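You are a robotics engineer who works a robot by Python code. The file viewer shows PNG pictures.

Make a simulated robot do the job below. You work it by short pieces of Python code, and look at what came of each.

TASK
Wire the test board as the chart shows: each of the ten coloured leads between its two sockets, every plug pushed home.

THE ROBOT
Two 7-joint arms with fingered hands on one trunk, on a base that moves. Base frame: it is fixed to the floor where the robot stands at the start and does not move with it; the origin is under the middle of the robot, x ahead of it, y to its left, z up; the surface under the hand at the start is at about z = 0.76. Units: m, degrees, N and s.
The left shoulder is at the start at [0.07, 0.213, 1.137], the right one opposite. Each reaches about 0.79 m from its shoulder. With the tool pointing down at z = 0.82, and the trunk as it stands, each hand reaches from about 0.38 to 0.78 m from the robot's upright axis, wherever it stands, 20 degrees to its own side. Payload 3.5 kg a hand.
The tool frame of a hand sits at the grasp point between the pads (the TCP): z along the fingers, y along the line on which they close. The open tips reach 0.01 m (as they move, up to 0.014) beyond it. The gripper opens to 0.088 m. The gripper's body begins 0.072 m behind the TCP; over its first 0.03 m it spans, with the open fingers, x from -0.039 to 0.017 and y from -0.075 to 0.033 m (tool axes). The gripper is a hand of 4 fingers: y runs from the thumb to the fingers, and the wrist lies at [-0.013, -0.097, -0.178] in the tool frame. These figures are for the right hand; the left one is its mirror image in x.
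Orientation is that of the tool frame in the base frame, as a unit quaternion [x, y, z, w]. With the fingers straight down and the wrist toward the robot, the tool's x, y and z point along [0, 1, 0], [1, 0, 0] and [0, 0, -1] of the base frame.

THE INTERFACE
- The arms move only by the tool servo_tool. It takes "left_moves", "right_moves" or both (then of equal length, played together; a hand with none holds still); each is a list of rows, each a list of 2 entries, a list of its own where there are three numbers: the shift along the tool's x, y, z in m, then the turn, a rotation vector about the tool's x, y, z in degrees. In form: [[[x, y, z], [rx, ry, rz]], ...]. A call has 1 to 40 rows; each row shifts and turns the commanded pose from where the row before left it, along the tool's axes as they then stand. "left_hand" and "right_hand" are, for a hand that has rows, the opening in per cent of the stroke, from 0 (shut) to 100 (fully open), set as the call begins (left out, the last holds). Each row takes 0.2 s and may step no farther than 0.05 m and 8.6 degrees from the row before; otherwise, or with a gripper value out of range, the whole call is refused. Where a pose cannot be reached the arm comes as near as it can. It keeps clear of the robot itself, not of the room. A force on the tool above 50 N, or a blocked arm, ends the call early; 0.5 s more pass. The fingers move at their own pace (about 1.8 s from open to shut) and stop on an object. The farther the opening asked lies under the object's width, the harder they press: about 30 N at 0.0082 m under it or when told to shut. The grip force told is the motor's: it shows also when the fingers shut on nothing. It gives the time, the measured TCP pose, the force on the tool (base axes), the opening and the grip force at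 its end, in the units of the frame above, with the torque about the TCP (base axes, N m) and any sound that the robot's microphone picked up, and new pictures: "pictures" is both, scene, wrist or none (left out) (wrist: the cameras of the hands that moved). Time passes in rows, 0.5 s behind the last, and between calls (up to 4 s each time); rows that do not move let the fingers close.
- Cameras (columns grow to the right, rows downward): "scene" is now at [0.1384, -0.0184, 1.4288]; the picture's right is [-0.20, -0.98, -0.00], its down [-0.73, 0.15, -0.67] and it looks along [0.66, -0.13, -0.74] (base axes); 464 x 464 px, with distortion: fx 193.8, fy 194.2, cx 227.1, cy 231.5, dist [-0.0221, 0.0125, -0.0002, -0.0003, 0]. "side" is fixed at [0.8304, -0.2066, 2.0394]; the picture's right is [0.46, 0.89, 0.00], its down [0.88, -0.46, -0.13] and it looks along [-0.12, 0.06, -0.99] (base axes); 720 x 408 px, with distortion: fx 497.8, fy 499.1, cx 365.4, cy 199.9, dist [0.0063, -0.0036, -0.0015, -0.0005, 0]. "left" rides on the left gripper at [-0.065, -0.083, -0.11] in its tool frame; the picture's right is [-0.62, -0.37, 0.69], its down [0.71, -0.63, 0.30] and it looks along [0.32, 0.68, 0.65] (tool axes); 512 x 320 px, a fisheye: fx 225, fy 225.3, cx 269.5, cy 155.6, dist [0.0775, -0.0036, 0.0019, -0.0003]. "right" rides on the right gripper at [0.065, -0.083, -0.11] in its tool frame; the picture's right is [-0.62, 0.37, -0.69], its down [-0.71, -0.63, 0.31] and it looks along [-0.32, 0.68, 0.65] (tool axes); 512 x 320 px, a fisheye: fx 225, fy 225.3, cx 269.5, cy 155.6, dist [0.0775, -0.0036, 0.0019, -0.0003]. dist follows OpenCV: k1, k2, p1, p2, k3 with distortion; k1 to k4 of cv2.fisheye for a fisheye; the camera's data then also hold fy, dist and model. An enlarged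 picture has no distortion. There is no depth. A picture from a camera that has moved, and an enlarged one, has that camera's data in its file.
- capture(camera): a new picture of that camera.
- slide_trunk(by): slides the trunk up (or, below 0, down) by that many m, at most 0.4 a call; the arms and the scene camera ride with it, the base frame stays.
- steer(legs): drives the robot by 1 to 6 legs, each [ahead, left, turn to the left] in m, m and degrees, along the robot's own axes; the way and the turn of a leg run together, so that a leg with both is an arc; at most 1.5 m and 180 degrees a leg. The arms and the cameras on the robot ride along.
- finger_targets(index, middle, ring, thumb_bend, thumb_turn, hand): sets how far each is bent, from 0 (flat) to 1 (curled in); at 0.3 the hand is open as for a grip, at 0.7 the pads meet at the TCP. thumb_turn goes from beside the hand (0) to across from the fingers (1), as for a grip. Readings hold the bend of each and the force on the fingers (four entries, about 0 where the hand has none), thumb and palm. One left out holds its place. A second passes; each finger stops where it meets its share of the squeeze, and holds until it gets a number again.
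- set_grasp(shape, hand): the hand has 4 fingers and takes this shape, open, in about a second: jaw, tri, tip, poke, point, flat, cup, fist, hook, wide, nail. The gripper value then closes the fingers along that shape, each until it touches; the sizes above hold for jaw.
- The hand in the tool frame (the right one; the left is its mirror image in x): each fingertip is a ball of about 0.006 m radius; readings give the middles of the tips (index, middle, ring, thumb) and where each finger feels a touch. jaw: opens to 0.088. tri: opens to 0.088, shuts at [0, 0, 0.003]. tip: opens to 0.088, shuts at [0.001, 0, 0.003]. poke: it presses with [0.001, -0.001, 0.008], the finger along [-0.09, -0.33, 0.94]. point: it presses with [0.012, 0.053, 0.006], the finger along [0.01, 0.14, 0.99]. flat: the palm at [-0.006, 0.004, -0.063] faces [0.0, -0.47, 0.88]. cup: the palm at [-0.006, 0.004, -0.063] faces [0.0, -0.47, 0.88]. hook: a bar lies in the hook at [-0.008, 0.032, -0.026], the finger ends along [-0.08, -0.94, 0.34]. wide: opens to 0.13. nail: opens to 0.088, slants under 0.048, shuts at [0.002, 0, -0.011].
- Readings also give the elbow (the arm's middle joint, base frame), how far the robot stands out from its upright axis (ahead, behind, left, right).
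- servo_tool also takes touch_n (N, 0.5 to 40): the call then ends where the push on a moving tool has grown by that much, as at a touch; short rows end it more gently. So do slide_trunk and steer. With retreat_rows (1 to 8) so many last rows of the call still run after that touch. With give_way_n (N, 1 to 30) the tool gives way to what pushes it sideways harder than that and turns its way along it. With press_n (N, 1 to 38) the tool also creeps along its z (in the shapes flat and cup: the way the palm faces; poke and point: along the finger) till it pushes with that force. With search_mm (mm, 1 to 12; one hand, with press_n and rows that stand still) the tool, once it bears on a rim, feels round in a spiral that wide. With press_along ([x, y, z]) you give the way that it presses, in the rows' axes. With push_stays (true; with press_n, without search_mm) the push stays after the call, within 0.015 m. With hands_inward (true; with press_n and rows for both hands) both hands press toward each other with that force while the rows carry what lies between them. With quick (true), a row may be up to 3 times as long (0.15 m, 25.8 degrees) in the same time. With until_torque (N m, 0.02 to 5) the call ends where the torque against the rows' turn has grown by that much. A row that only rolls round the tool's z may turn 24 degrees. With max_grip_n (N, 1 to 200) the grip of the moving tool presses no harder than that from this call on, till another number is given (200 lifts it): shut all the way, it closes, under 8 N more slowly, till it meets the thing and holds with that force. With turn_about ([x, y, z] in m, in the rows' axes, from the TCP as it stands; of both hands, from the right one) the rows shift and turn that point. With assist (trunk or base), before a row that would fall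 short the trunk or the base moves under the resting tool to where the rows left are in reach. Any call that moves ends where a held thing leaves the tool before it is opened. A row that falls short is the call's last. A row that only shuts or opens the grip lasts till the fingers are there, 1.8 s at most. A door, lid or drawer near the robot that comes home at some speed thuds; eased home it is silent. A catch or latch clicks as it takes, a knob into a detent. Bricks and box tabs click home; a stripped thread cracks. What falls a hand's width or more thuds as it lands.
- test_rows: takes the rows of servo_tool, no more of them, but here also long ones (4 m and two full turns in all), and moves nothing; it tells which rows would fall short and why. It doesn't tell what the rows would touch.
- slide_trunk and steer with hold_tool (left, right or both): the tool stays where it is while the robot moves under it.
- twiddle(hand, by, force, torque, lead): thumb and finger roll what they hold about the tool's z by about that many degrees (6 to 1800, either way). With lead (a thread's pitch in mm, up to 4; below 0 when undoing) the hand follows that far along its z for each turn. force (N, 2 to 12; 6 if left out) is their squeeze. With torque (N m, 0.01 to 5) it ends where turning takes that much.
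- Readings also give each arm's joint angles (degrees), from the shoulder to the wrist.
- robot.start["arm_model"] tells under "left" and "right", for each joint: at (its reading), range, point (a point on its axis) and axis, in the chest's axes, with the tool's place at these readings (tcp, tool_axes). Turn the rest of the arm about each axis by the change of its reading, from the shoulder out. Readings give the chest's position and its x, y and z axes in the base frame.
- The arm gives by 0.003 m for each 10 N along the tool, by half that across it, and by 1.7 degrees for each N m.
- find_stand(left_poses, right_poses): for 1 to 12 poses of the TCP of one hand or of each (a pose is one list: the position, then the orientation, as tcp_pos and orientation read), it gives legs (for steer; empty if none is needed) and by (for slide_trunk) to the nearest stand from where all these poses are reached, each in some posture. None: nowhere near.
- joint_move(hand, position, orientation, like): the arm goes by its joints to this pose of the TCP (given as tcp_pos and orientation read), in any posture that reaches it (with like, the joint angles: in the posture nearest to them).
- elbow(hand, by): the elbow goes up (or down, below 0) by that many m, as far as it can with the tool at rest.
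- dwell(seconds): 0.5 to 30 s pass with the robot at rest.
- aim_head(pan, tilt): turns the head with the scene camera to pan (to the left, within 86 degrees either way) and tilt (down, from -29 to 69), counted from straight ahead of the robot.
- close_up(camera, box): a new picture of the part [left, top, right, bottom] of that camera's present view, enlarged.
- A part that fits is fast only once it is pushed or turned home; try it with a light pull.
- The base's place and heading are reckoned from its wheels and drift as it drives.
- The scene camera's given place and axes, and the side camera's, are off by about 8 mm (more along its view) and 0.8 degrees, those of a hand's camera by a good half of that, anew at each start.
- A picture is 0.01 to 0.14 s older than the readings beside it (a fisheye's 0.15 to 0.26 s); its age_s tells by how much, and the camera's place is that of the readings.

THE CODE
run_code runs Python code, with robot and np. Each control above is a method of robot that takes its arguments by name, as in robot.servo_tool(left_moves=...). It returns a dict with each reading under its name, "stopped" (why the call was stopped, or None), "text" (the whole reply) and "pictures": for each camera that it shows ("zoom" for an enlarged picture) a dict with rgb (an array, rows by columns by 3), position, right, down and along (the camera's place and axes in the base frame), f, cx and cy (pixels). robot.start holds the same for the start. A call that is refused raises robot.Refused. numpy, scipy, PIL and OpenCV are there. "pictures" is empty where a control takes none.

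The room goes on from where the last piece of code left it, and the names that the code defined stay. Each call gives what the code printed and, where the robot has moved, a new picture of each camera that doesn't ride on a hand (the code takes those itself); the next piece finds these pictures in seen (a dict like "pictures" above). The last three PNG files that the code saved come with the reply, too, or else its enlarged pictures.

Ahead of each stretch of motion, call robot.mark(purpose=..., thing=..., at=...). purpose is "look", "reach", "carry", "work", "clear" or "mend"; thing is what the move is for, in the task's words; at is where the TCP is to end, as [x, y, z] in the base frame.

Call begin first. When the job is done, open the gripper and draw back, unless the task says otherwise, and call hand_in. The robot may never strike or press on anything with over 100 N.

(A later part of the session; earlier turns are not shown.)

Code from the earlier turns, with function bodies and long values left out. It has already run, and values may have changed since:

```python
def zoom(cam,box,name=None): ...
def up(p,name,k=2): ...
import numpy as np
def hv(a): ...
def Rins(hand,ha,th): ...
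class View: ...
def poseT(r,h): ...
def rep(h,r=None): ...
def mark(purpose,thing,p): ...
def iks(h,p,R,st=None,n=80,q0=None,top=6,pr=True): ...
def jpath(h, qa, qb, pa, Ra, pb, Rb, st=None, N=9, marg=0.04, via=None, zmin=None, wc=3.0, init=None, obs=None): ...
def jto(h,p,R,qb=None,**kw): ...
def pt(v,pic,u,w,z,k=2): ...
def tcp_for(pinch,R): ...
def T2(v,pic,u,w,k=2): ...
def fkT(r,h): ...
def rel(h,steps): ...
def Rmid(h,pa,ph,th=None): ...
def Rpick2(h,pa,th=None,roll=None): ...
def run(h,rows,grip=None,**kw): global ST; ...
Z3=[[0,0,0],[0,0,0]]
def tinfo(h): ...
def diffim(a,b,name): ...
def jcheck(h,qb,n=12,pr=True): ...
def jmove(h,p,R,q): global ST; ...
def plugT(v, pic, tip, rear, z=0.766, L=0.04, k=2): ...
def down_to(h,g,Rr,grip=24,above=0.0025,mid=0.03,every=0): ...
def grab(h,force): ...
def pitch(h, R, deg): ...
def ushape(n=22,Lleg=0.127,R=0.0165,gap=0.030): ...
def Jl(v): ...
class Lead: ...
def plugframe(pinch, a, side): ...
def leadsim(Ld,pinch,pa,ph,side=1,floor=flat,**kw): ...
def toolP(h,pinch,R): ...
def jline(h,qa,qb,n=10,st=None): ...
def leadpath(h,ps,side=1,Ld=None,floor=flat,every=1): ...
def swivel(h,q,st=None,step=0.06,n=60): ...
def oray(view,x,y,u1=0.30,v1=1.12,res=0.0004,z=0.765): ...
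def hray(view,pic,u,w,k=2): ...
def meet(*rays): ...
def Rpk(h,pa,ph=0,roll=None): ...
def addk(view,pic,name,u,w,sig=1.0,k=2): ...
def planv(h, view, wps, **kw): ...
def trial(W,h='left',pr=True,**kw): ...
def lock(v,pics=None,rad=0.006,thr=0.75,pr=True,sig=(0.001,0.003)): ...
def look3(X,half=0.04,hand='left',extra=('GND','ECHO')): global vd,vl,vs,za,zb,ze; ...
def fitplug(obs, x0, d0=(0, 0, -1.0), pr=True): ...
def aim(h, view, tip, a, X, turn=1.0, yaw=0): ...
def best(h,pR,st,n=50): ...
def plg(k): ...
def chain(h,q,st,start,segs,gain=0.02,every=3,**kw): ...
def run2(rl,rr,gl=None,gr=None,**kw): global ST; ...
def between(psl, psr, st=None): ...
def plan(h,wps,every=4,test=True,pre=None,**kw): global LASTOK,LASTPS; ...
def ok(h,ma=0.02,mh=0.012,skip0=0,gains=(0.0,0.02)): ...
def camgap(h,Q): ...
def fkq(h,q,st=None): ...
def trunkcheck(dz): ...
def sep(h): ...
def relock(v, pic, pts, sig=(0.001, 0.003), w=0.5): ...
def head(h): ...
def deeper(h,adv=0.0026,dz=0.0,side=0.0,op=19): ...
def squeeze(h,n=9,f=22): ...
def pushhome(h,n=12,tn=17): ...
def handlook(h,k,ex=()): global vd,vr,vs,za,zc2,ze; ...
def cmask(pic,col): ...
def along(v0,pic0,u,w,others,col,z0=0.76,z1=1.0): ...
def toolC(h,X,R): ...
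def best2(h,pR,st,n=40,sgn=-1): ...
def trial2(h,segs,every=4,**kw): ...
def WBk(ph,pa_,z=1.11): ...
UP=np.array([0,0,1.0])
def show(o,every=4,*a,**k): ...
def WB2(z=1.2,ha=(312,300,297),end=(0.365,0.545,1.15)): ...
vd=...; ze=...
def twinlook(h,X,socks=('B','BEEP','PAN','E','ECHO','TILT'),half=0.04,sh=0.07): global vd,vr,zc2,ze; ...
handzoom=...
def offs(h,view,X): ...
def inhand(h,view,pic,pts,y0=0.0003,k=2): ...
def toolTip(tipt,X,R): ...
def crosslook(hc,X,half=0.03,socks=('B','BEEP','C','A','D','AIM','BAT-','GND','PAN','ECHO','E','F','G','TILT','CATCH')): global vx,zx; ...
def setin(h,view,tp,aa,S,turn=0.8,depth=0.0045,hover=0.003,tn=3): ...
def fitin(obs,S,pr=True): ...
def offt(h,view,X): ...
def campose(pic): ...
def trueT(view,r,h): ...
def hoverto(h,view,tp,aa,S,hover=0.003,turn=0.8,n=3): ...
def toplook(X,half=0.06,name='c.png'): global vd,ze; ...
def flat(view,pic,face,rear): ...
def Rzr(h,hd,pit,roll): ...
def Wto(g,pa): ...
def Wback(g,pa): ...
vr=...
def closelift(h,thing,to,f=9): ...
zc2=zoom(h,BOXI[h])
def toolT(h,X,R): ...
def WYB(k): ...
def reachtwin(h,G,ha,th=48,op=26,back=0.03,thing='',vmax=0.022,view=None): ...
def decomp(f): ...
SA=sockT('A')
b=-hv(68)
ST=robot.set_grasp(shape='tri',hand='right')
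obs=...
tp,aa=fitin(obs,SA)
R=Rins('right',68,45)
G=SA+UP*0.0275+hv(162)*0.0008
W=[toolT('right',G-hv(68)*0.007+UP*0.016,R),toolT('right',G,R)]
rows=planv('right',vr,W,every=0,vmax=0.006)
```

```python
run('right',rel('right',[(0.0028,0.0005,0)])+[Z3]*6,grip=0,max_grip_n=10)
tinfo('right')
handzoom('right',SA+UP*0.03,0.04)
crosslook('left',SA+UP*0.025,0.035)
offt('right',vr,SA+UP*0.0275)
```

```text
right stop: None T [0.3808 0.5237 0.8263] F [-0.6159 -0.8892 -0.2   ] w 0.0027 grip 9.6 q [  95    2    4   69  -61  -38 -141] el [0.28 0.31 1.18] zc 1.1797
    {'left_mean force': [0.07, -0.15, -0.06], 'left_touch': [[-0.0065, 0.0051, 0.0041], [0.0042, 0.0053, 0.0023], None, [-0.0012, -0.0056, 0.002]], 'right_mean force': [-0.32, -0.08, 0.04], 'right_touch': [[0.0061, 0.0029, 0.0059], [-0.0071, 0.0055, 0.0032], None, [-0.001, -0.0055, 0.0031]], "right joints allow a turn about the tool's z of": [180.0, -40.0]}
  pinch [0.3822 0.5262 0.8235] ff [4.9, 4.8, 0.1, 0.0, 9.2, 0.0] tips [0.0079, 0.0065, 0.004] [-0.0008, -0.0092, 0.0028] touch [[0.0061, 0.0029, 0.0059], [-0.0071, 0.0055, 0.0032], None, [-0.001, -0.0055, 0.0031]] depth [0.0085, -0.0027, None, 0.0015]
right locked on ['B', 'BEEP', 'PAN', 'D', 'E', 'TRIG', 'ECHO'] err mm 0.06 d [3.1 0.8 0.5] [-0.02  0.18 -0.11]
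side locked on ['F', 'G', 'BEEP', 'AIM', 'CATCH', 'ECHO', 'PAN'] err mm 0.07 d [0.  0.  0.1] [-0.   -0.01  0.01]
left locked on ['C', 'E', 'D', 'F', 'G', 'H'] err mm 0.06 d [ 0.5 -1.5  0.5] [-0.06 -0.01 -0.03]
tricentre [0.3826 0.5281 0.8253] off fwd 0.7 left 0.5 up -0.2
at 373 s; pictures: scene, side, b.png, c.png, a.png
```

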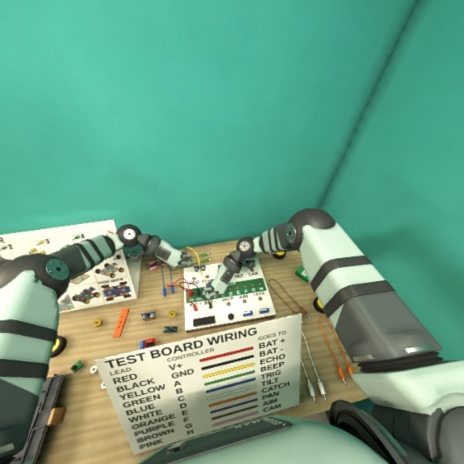

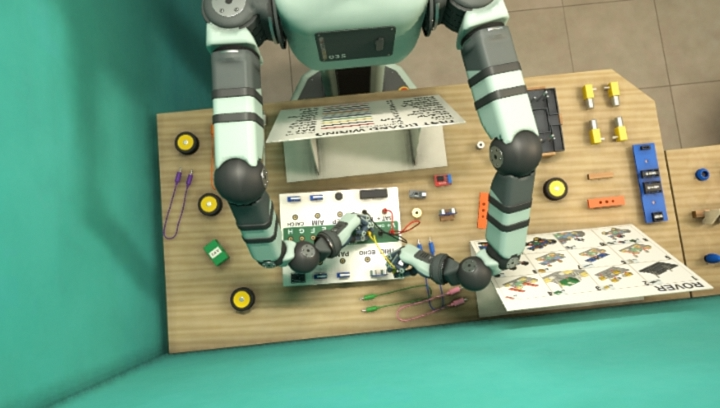

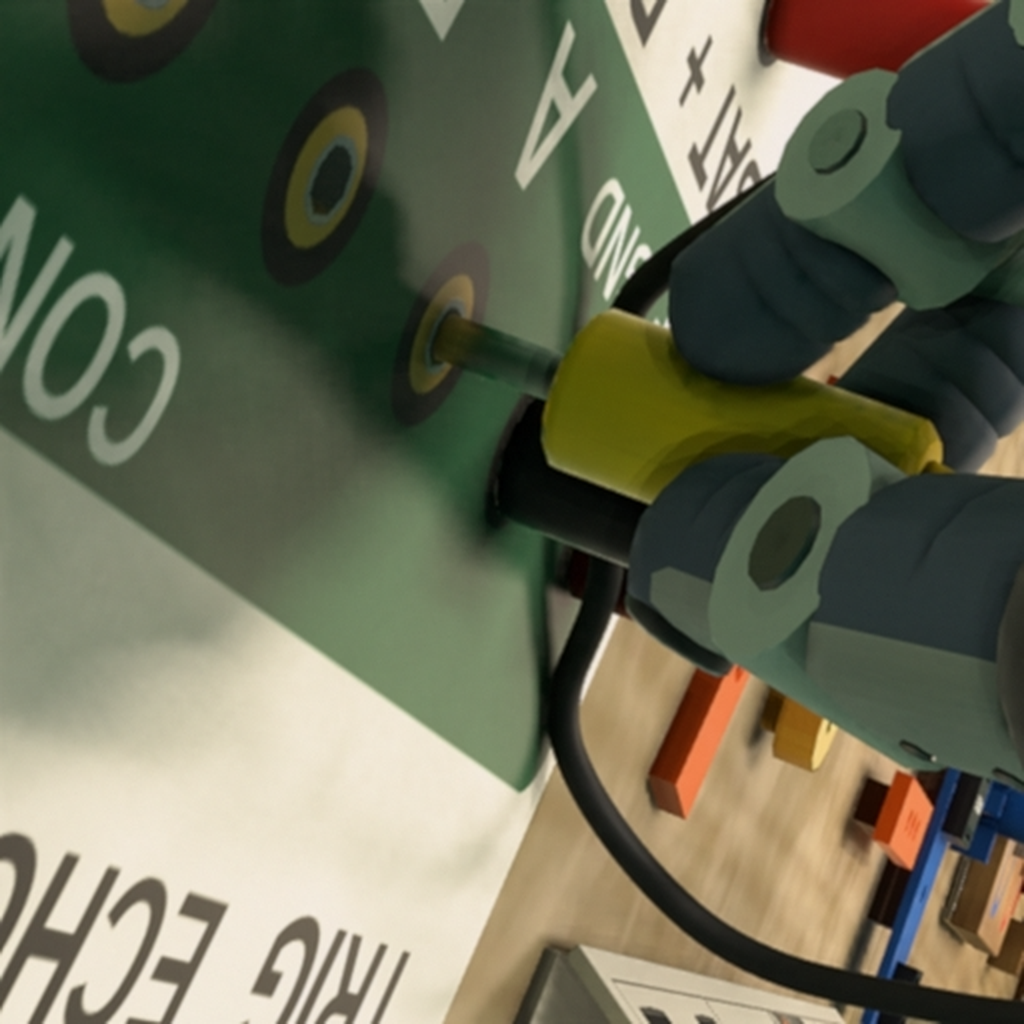

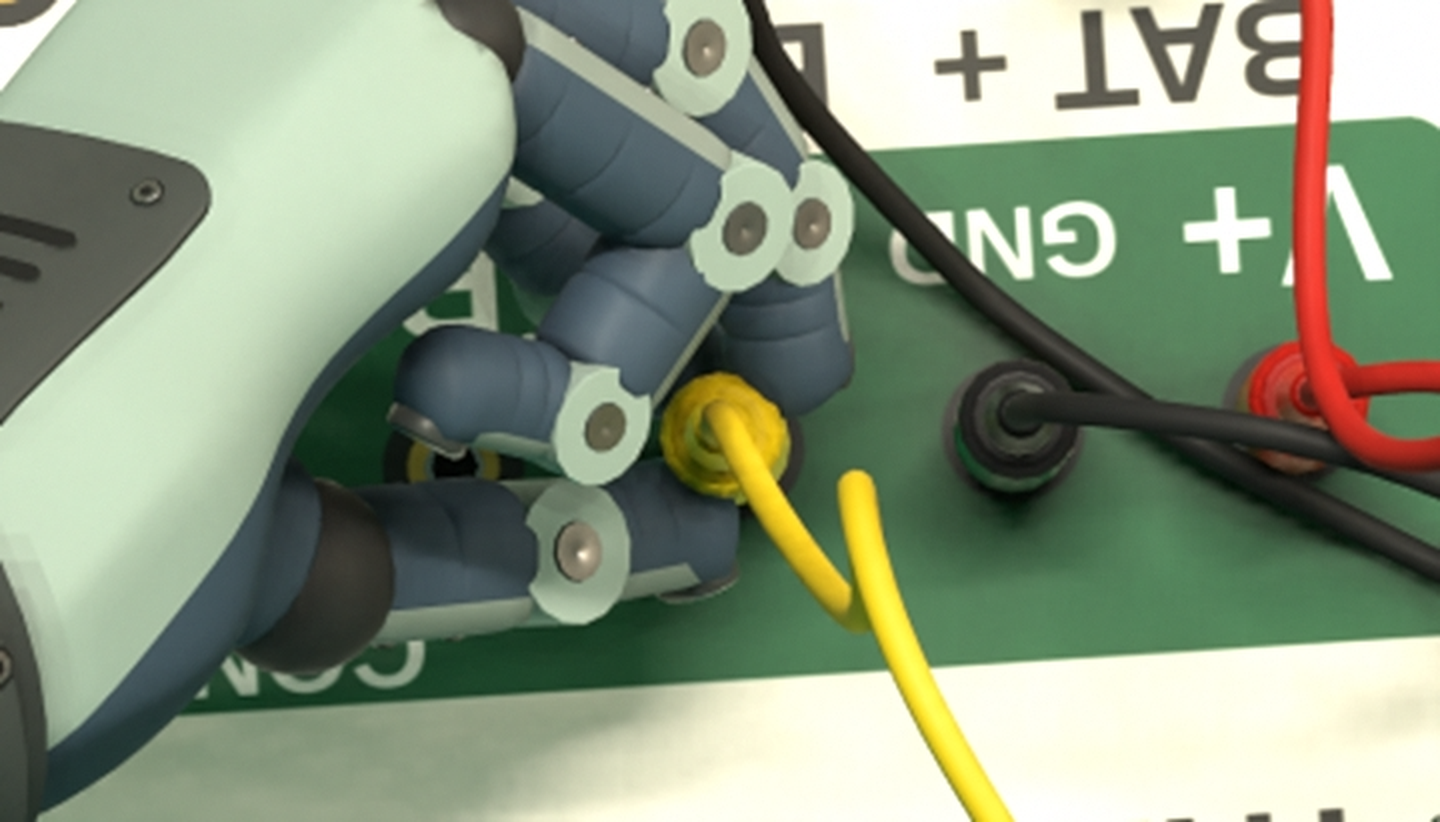

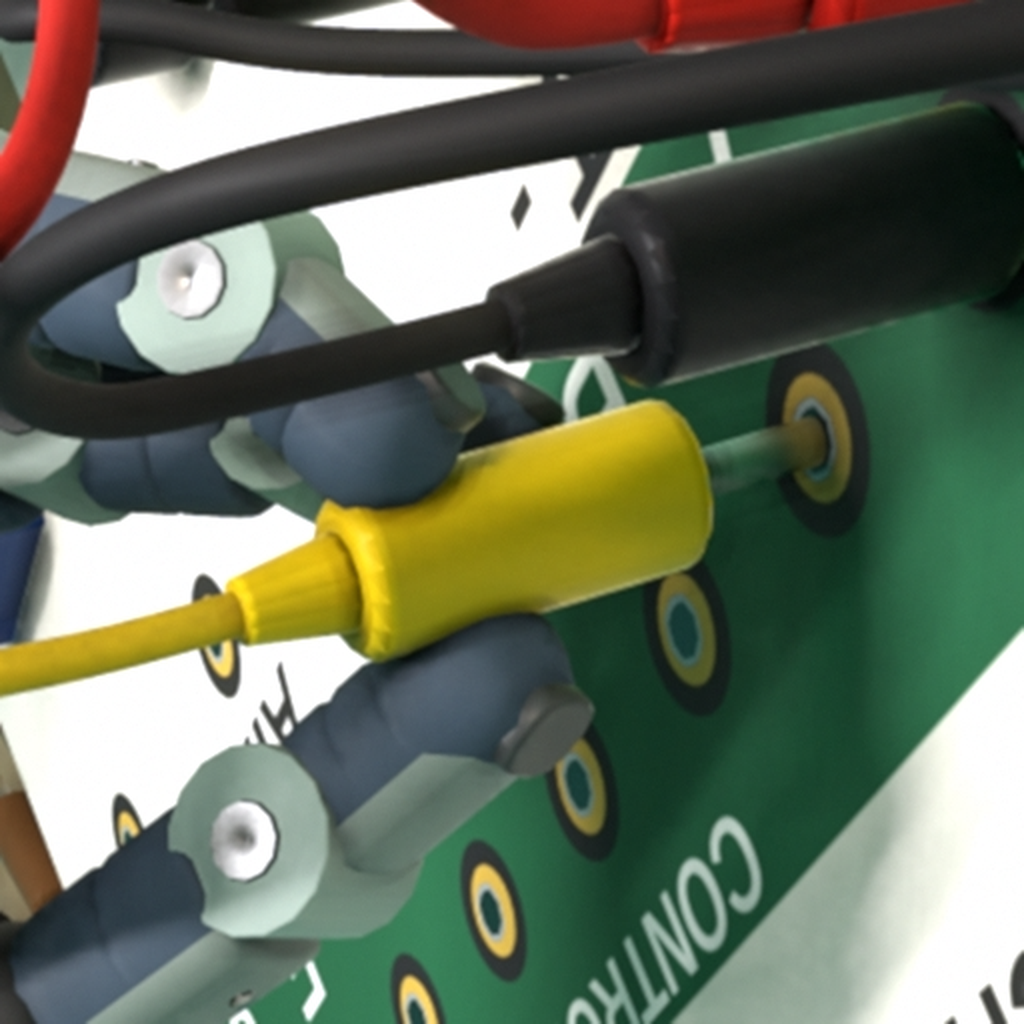

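```python
def pushhome(h,travel,thing,S,tn=18,drift=0.0015,mg=22,step=0.0015):
    n=int(np.ceil(travel/step))
    b=-hv(head(h))
    mark('work',thing,S+UP*0.015)
    run(h,[Z3]+rel(h,[-UP*travel/n+b*drift/n]*n),grip=0,max_grip_n=mg,touch_n=tn)
    print('HEARD',ST.get('heard')); tinfo(h)
pushhome('right',0.0195,'yellow plug in socket A',SA)
handzoom('right',SA+UP*0.02,0.04)
crosslook('left',SA+UP*0.02,0.035)
```

```text
right stop: None T [0.3813 0.5248 0.8118] F [-1.7529 -2.0922 11.2   ] w 0.0 grip 22.0 q [  92    3    4   65  -61  -38 -141] el [0.27 0.31 1.16] zc 1.1808
    {'left_touch': [[-0.0073, 0.005, 0.0044], [0.0036, 0.0056, 0.0018], None, [-0.0011, -0.0061, 0.0022]], 'right_touch': [[0.0107, 0.0007, 0.004], [-0.0053, 0.0087, -0.0027], None, [0.0033, 0.0028, -0.0011]], "right joints allow a turn about the tool's z of": [190.0, -40.0]}
HEARD None
  pinch [0.3827 0.5274 0.809 ] ff [18.9, 14.0, 0.1, 0.0, 20.2, 0.0] tips [0.0102, 0.0011, 0.0017] [0.0029, -0.0003, -0.0007] touch [[0.0107, 0.0007, 0.004], [-0.0053, 0.0087, -0.0027], None, [0.0033, 0.0028, -0.0011]] depth [0.0104, -0.0057, None, 0.0016]
right locked on ['BEEP', 'PAN', 'D', 'E', 'TRIG', 'ECHO', 'B'] err mm 0.02 d [1.2 1.1 1.3] [-0.    0.17 -0.07]
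side locked on ['F', 'G', 'BEEP', 'AIM', 'CATCH', 'PAN'] err mm 0.06 d [0.  0.  0.1] [-0.   -0.01  0.01]
left locked on ['E', 'B', 'F', 'G', 'H', 'A', 'C', 'D'] err mm 0.07 d [ 0.3 -1.4  0. ] [-0.08 -0.01 -0.02]
at 377 s; pictures: scene, side, b.png, c.png, a.png
```

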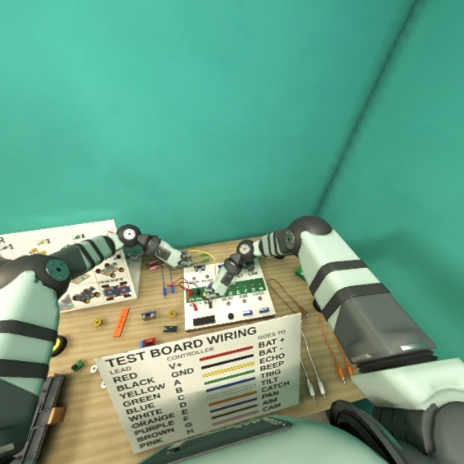

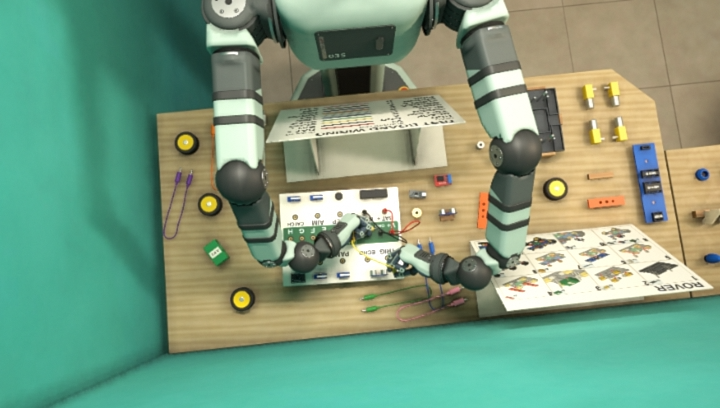

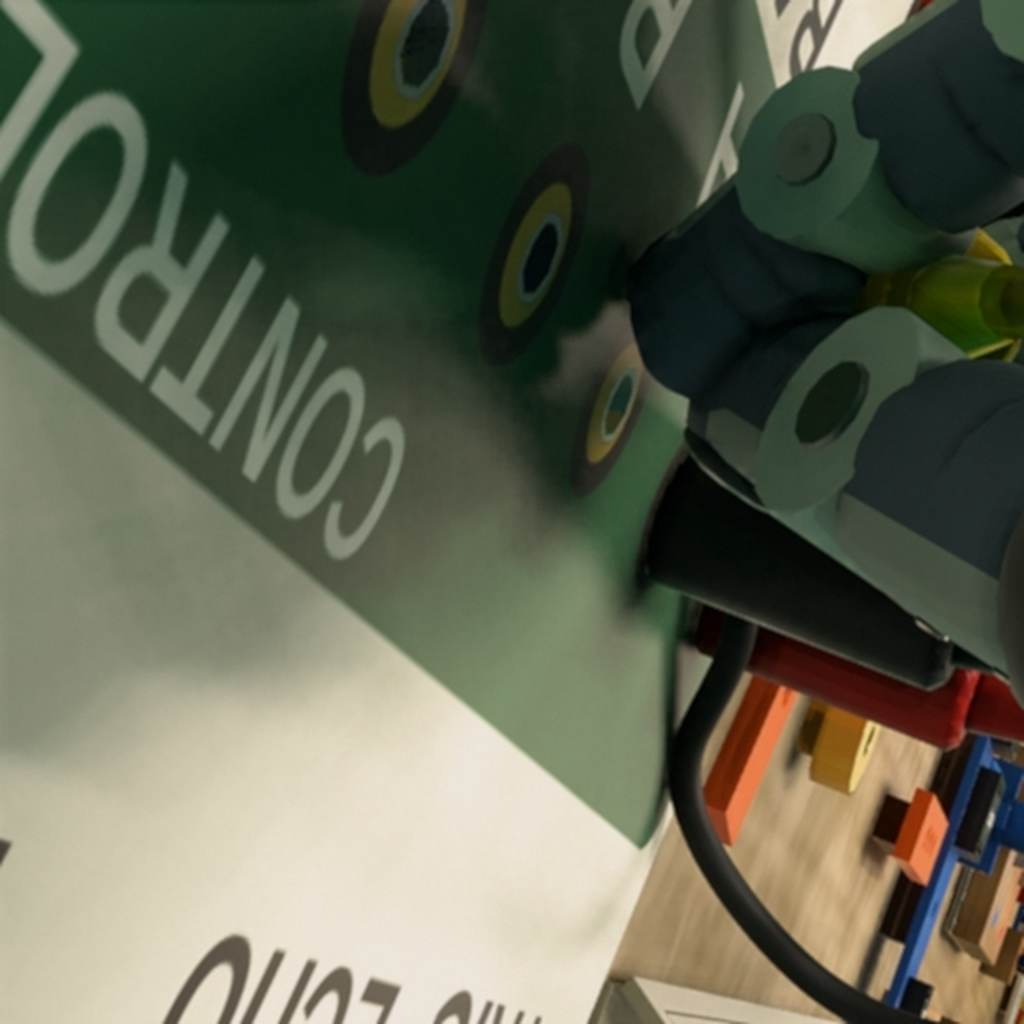

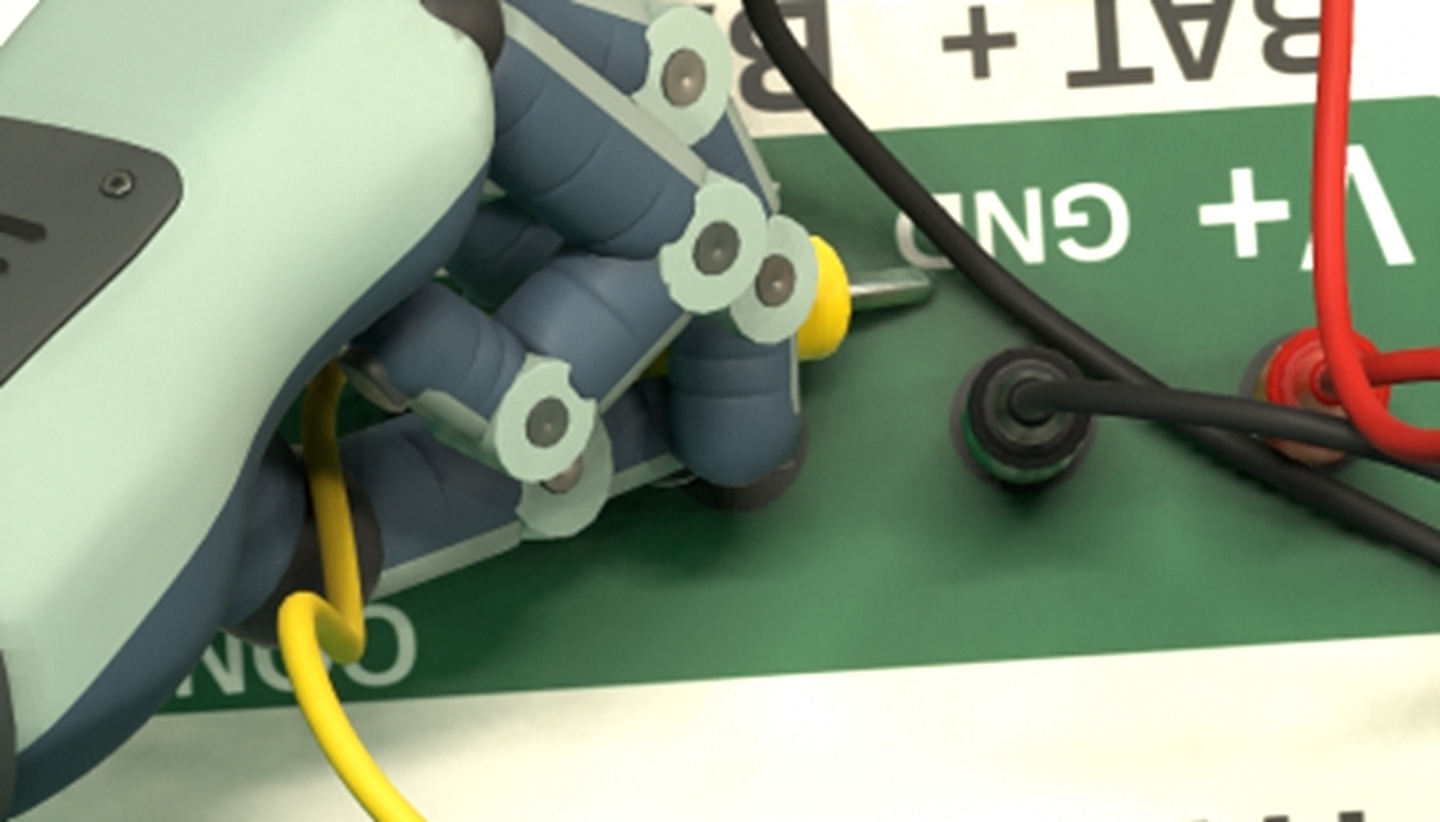

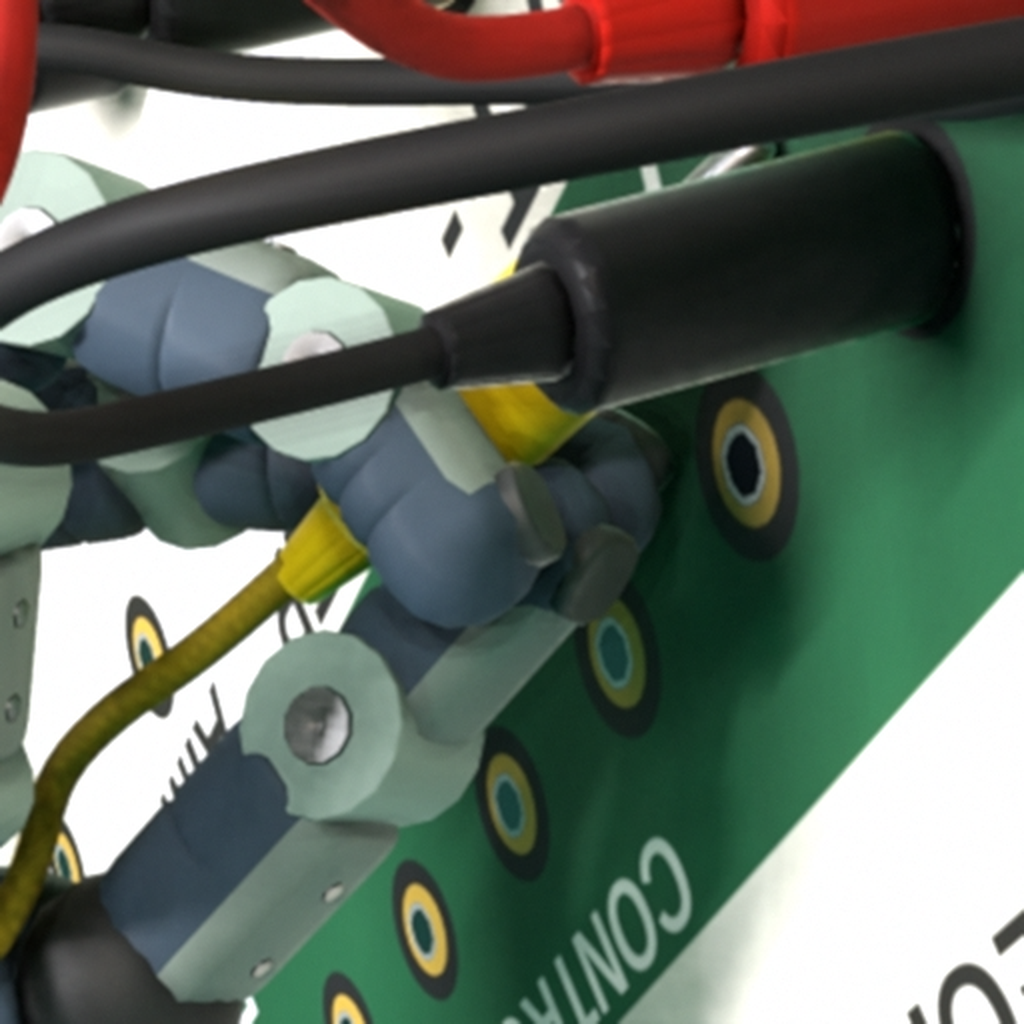

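```python
mark('mend','yellow plug',SA+UP*0.05)
run('right',rel('right',[UP*0.004,UP*0.008,UP*0.012,UP*0.010])+[Z3]*2)
tinfo('right'); print(ST['right_fingertips'])
handzoom('right',SA+UP*0.04,0.045)
crosslook('left',SA+UP*0.04,0.04)
```

```text
right stop: None T [0.38   0.524  0.8412] F [ 0.0736 -0.186   0.6   ] w 0.0 grip 13.1 q [  98    2    3   72  -62  -37 -141] el [0.28 0.31 1.19] zc 1.1791
    {'left_mean force': [0.0, 0.16, -0.23], 'left_touch': [[-0.0067, 0.0049, 0.0034], [0.004, 0.0052, 0.0025], None, [-0.0013, -0.0063, 0.002]], 'right_mean force': [-0.08, -0.04, 0.1], "right joints allow a turn about the tool's z of": [180.0, -40.0]}
  pinch [0.3813 0.5265 0.8384] ff [0.1, 0.1, 0.0, 0.1, 0.0, 0.0] tips [0.006, -0.0059, -0.0003] [0.0006, 0.0101, -0.0047] touch None depth None
[[0.006, -0.0059, -0.0003], [-0.0094, -0.0035, -0.0012], [-0.021, -0.0028, -0.055], [0.0006, 0.0101, -0.0047]]
right locked on ['A', 'B', 'C', 'BEEP', 'PAN', 'D', 'E', 'TRIG', 'ECHO'] err mm 0.04 d [2.7 1.8 1.5] [-0.05  0.15 -0.07]
side locked on ['G', 'BEEP', 'AIM', 'CATCH', 'PAN'] err mm 0.06 d [0.  0.  0.1] [-0.   -0.    0.01]
left locked on ['F', 'E', 'G', 'H', 'CATCH', 'A', 'B', 'C', 'D'] err mm 0.05 d [ 0.6 -1.1 -0.5] [-0.09  0.03 -0.06]
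at 379 s; pictures: scene, side, b.png, c.png, a.png
```

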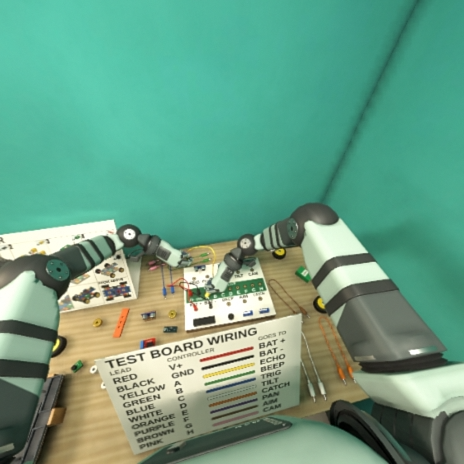

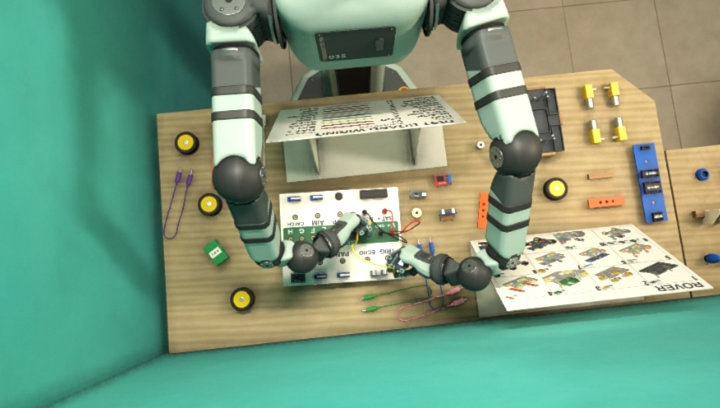

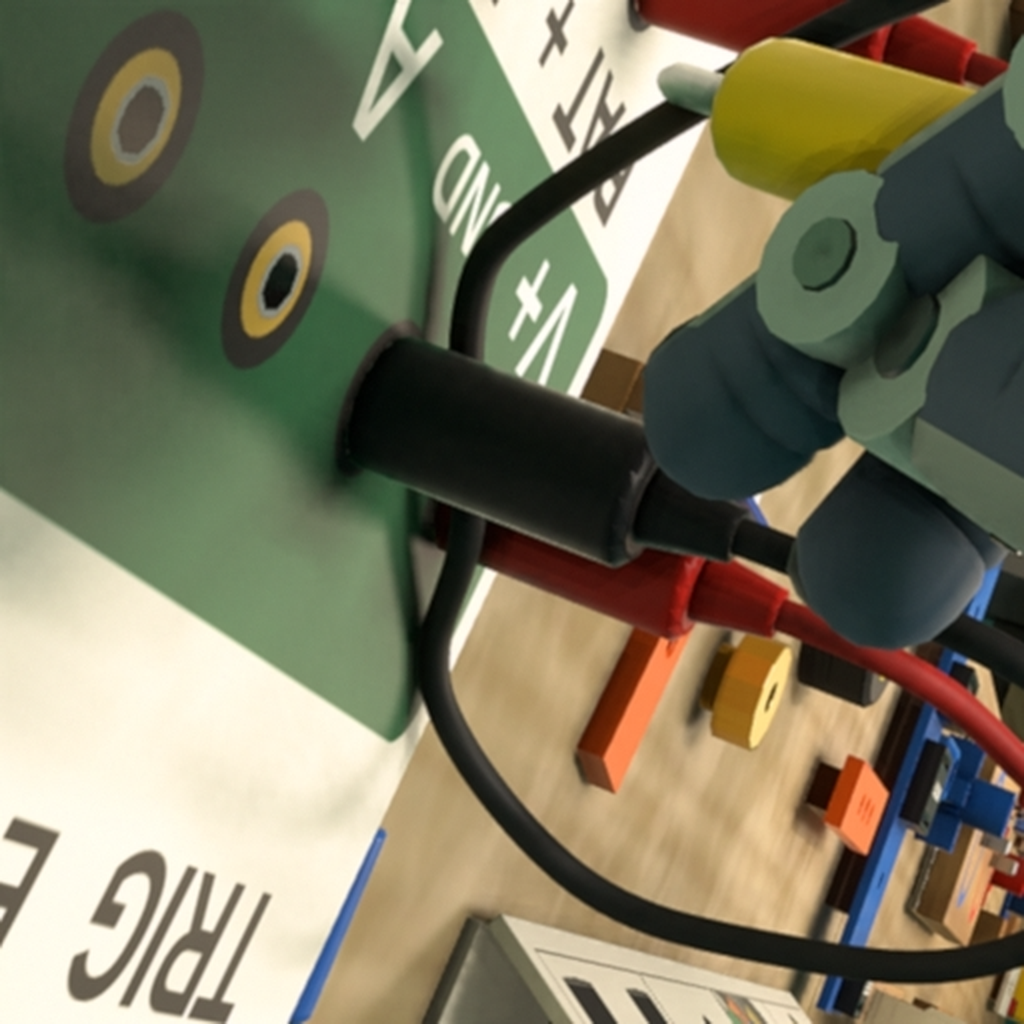

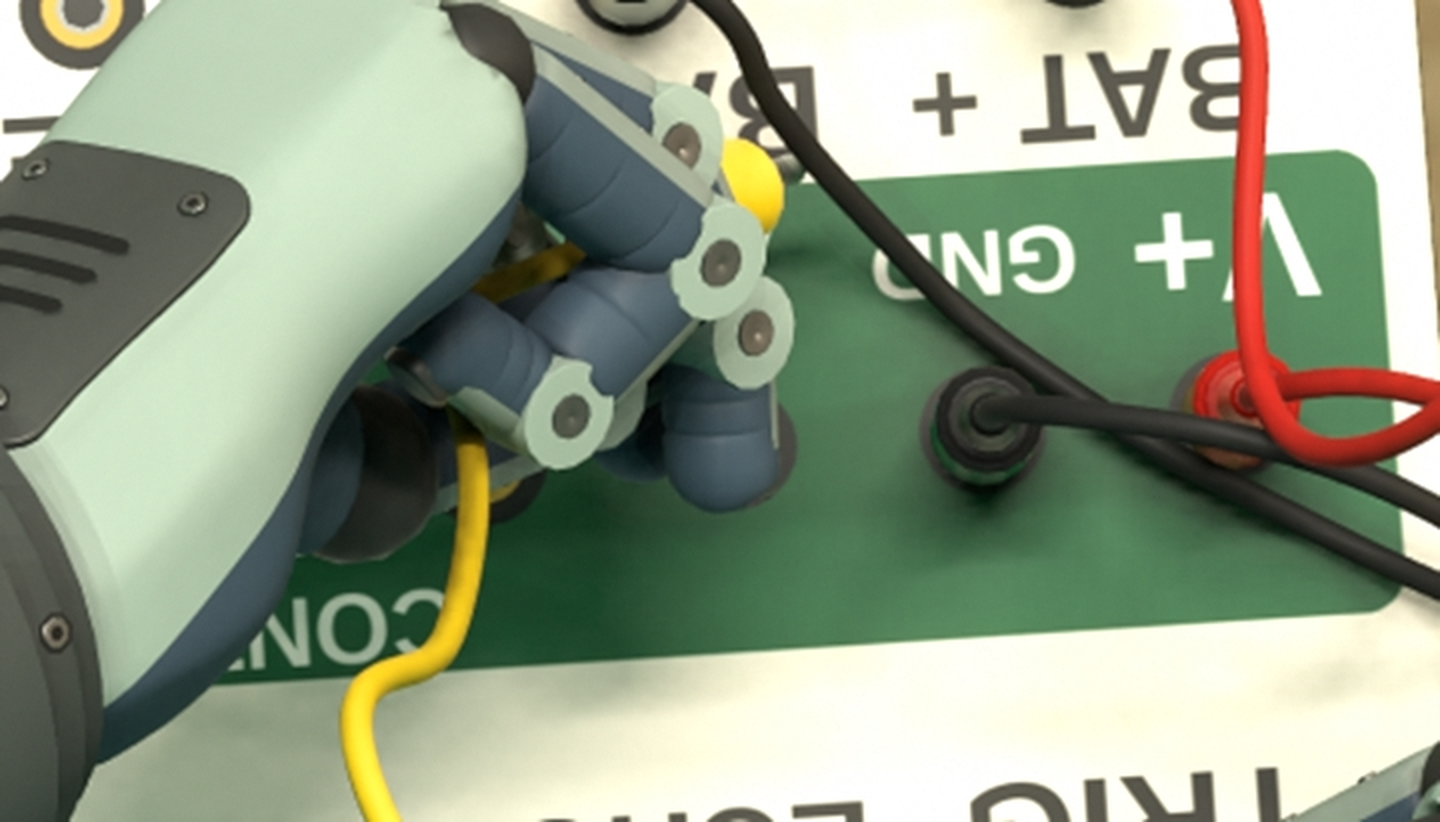

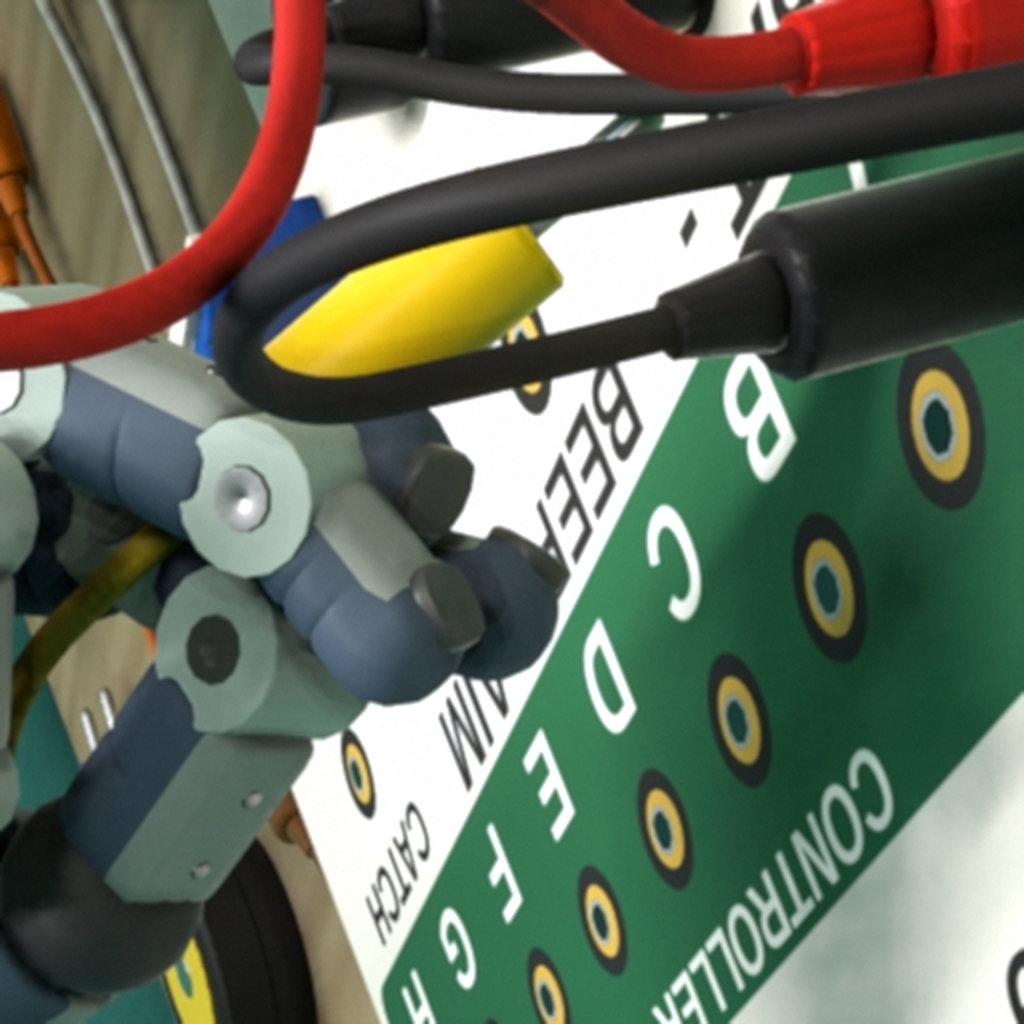

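```python
Wl=[toolT('left',np.array([0.475,0.575,0.98]),Rins('left',302,46)),toolT('left',np.array([0.455,0.565,1.07]),Rins('left',302,46)),toolT('left',np.array([0.44,0.56,1.125]),Rins('left',302,46))]
rl=plan('left',Wl,every=3,vmax=0.02); psl=list(LASTPS); okl=ok('left')
p0,R0=poseT(ST,'right')
Wr=[(p0+np.array([0.003,-0.005,0.03]),R0),(p0+np.array([0.01,-0.02,0.066]),Rins('right',68,47))]
rr=plan('right',Wr,every=3,vmax=0.007); psr=list(LASTPS); okr=ok('right')
print(okl,okr,len(rl),len(rr)); between(psl,psr)
```

```text
gain 0.0 arm 0.040 rover @0 hand 0.028 rover @0 maxerr 0.000 end q [ 129   15   16   73  -65  -54 -107]
   0 [0.476 0.576 0.893] q [  93   13   19   50  -58  -53 -127] e 0.000 arm 0.040 rover hand 0.028 rover self 0.09
   3 [0.475 0.577 0.944] q [ 102   16   21   60  -52  -54 -130] e 0.000 arm 0.061 rover hand 0.043 rover self 0.09
   6 [0.471 0.576 1.001] q [ 111   19   24   67  -47  -57 -129] e 0.000 arm 0.099 rover hand 0.069 rover self 0.09
   9 [0.458 0.569 1.055] q [ 119   20   26   74  -43  -57 -128] e 0.000 arm 0.125 wallB hand 0.107 rover self 0.09
   12 [0.444 0.564 1.109] q [ 127   22   29   79  -40  -59 -125] e 0.000 arm 0.139 wallB hand 0.139 wallB self 0.09
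   14 [0.438 0.562 1.127] q [ 129   23   31   80  -38  -60 -124] e 0.000 arm 0.145 wallB hand 0.144 wallB self 0.09
gain 0.02 arm 0.040 rover @0 hand 0.028 rover @0 maxerr 0.000 end q [ 129   23   31   80  -38  -60 -124]
15 rows: every row is in reach
gain 0.0 arm 0.091 chart @0 hand 0.015 plugs @0 maxerr 0.000 end q [ 106    6    3   75  -66  -41 -137]
   0 [0.38  0.524 0.843] q [  97    4    6   71  -59  -39 -141] e 0.000 arm 0.092 chart hand 0.015 plugs self 0.07
   3 [0.382 0.521 0.86 ] q [ 100    7   11   75  -52  -42 -145] e 0.000 arm 0.103 chart hand 0.029 plugs self 0.07
   6 [0.384 0.517 0.879] q [ 103    9   13   77  -50  -44 -146] e 0.000 arm 0.113 chart hand 0.048 plugs self 0.08
   9 [0.387 0.51  0.896] q [ 105   11   14   79  -49  -46 -146] e 0.000 arm 0.121 chart hand 0.065 plugs self 0.08
   12 [0.39  0.504 0.907] q [ 107   13   14   80  -49  -47 -147] e 0.000 arm 0.125 chart hand 0.076 plugs self 0.08
   12 [0.39  0.504 0.907] q [ 107   13   14   80  -49  -47 -147] e 0.000 arm 0.125 chart hand 0.076 plugs self 0.08
gain 0.02 arm 0.092 chart @0 hand 0.015 plugs @0 maxerr 0.000 end q [ 107   13   14   80  -49  -47 -147]
13 rows: every row is in reach
True True 15 13
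arms apart 0.077 @0
at 379 s; pictures: scene, side
```

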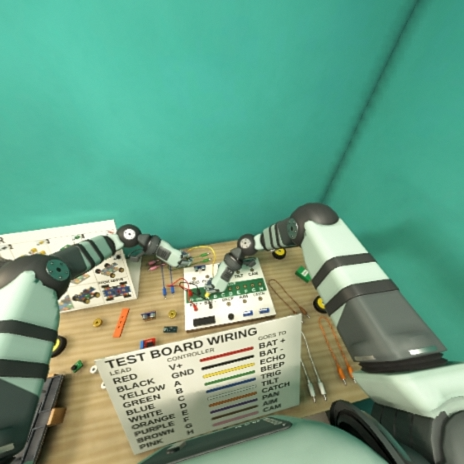

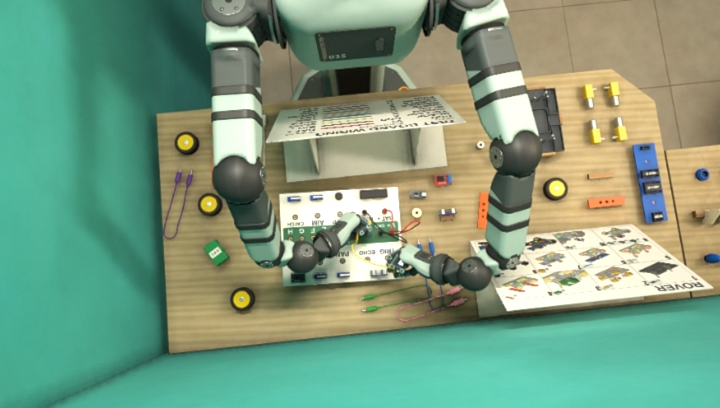

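```python
mark('mend','yellow lead',psl[-1][0])
run2(rl[:10],rr[:10])
pr_,Rr_=poseT(ST,'right')
b=-hv(68)
rr2=rel('right',[b*0.002+UP*0.004,b*0.003+UP*0.004,b*0.005+UP*0.003,b*0.008,b*0.01,b*0.01,b*0.007,b*0.004])
run2(rl[10:11]+[Z3]+rl[11:]+[Z3]*4,rr2+[Z3]*2,gr=70)
tinfo('left')
z=zoom('scene',[150,170,290,310]); up(z,'a.png',1)
twinlook('right',(0.41,0.52,0.90),half=0.07,sh=0.08)
```

```text
left stop: stopped in row 7 (right hand): the held thing left the tool; the commanded pose is now the measured one T [0.4748 0.5793 0.9682] F [-0.1317 -0.4823 -0.5   ] w 0.0028 grip 10.1 q [ 106   13   13   60  -64  -50 -120] el [0.27 0.81 1.23] zc 1.1799
    {'left_touch': [[-0.0068, 0.0046, 0.0043], [0.0038, 0.0054, 0.0016], None, [-0.0014, -0.0059, 0.0017]], "left joints allow a turn about the tool's z of": [60.0, -360.0], "right joints allow a turn about the tool's z of": [170.0, -40.0], 'stopped in row 7 (right hand)': 'the held thing left the tool; the commanded pose is now the measured one'}
right stop: stopped in row 7 (right hand): the held thing left the tool; the commanded pose is now the measured one T [0.3823 0.5202 0.8678] F [-0.5772 -0.4436  0.6   ] w 0.0 grip 13.9 q [ 102    3    2   75  -63  -38 -139] el [0.27 0.31 1.22] zc 1.1799
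    {'left_touch': [[-0.0068, 0.0046, 0.0043], [0.0038, 0.0054, 0.0016], None, [-0.0014, -0.0059, 0.0017]], "left joints allow a turn about the tool's z of": [60.0, -360.0], "right joints allow a turn about the tool's z of": [170.0, -40.0], 'stopped in row 7 (right hand)': 'the held thing left the tool; the commanded pose is now the measured one'}
left stop: None T [0.4544 0.5742 1.0398] F [ 0.1685  0.3894 -0.4   ] w 0.0038 grip 7.6 q [ 120   13   10   71  -66  -48 -116] el [0.25 0.81 1.29] zc 1.1799
    {'left_mean force': [-0.11, -0.38, -0.17], 'left_touch': [[-0.0069, 0.003, 0.0041], [0.004, 0.0051, 0.0017], None, [-0.0002, -0.006, 0.0009]], 'right_mean force': [0.0, -0.06, 0.2], "left joints allow a turn about the tool's z of": [60.0, -150.0], "right joints allow a turn about the tool's z of": [170.0, -40.0]}
right stop: None T [0.3657 0.4745 0.8778] F [-0.2964  0.2053  0.1   ] w 0.0621 grip 0.0 q [ 107    6   -4   83  -66  -38 -144] el [0.27 0.29 1.24] zc 1.1799
    {'left_mean force': [-0.11, -0.38, -0.17], 'left_touch': [[-0.0069, 0.003, 0.0041], [0.004, 0.0051, 0.0017], None, [-0.0002, -0.006, 0.0009]], 'right_mean force': [0.0, -0.06, 0.2], "left joints allow a turn about the tool's z of": [60.0, -150.0], "right joints allow a turn about the tool's z of": [170.0, -40.0]}
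  pinch [0.4562 0.5719 1.037 ] ff [4.3, 3.5, 0.1, 0.0, 7.3, 0.0] tips [-0.0082, 0.008, 0.0036] [0.0015, -0.0108, 0.0028] touch [[-0.0069, 0.003, 0.0041], [0.004, 0.0051, 0.0017], None, [-0.0002, -0.006, 0.0009]] depth [0.0078, -0.0017, None, 0.0008]
right locked on ['B', 'BEEP', 'D', 'E', 'TRIG', 'ECHO', 'PAN', 'TILT', 'A'] err mm 0.07 d [1.4 1.2 1.1] [ 0.01  0.22 -0.05]
side locked on ['B', 'D', 'CATCH', 'ECHO', 'CAM', 'A', 'PAN', 'TILT'] err mm 0.13 d [0.  0.  0.1] [ 0.   -0.    0.02]
at 384 s; pictures: scene, side, a.png, b.png, c.png
```

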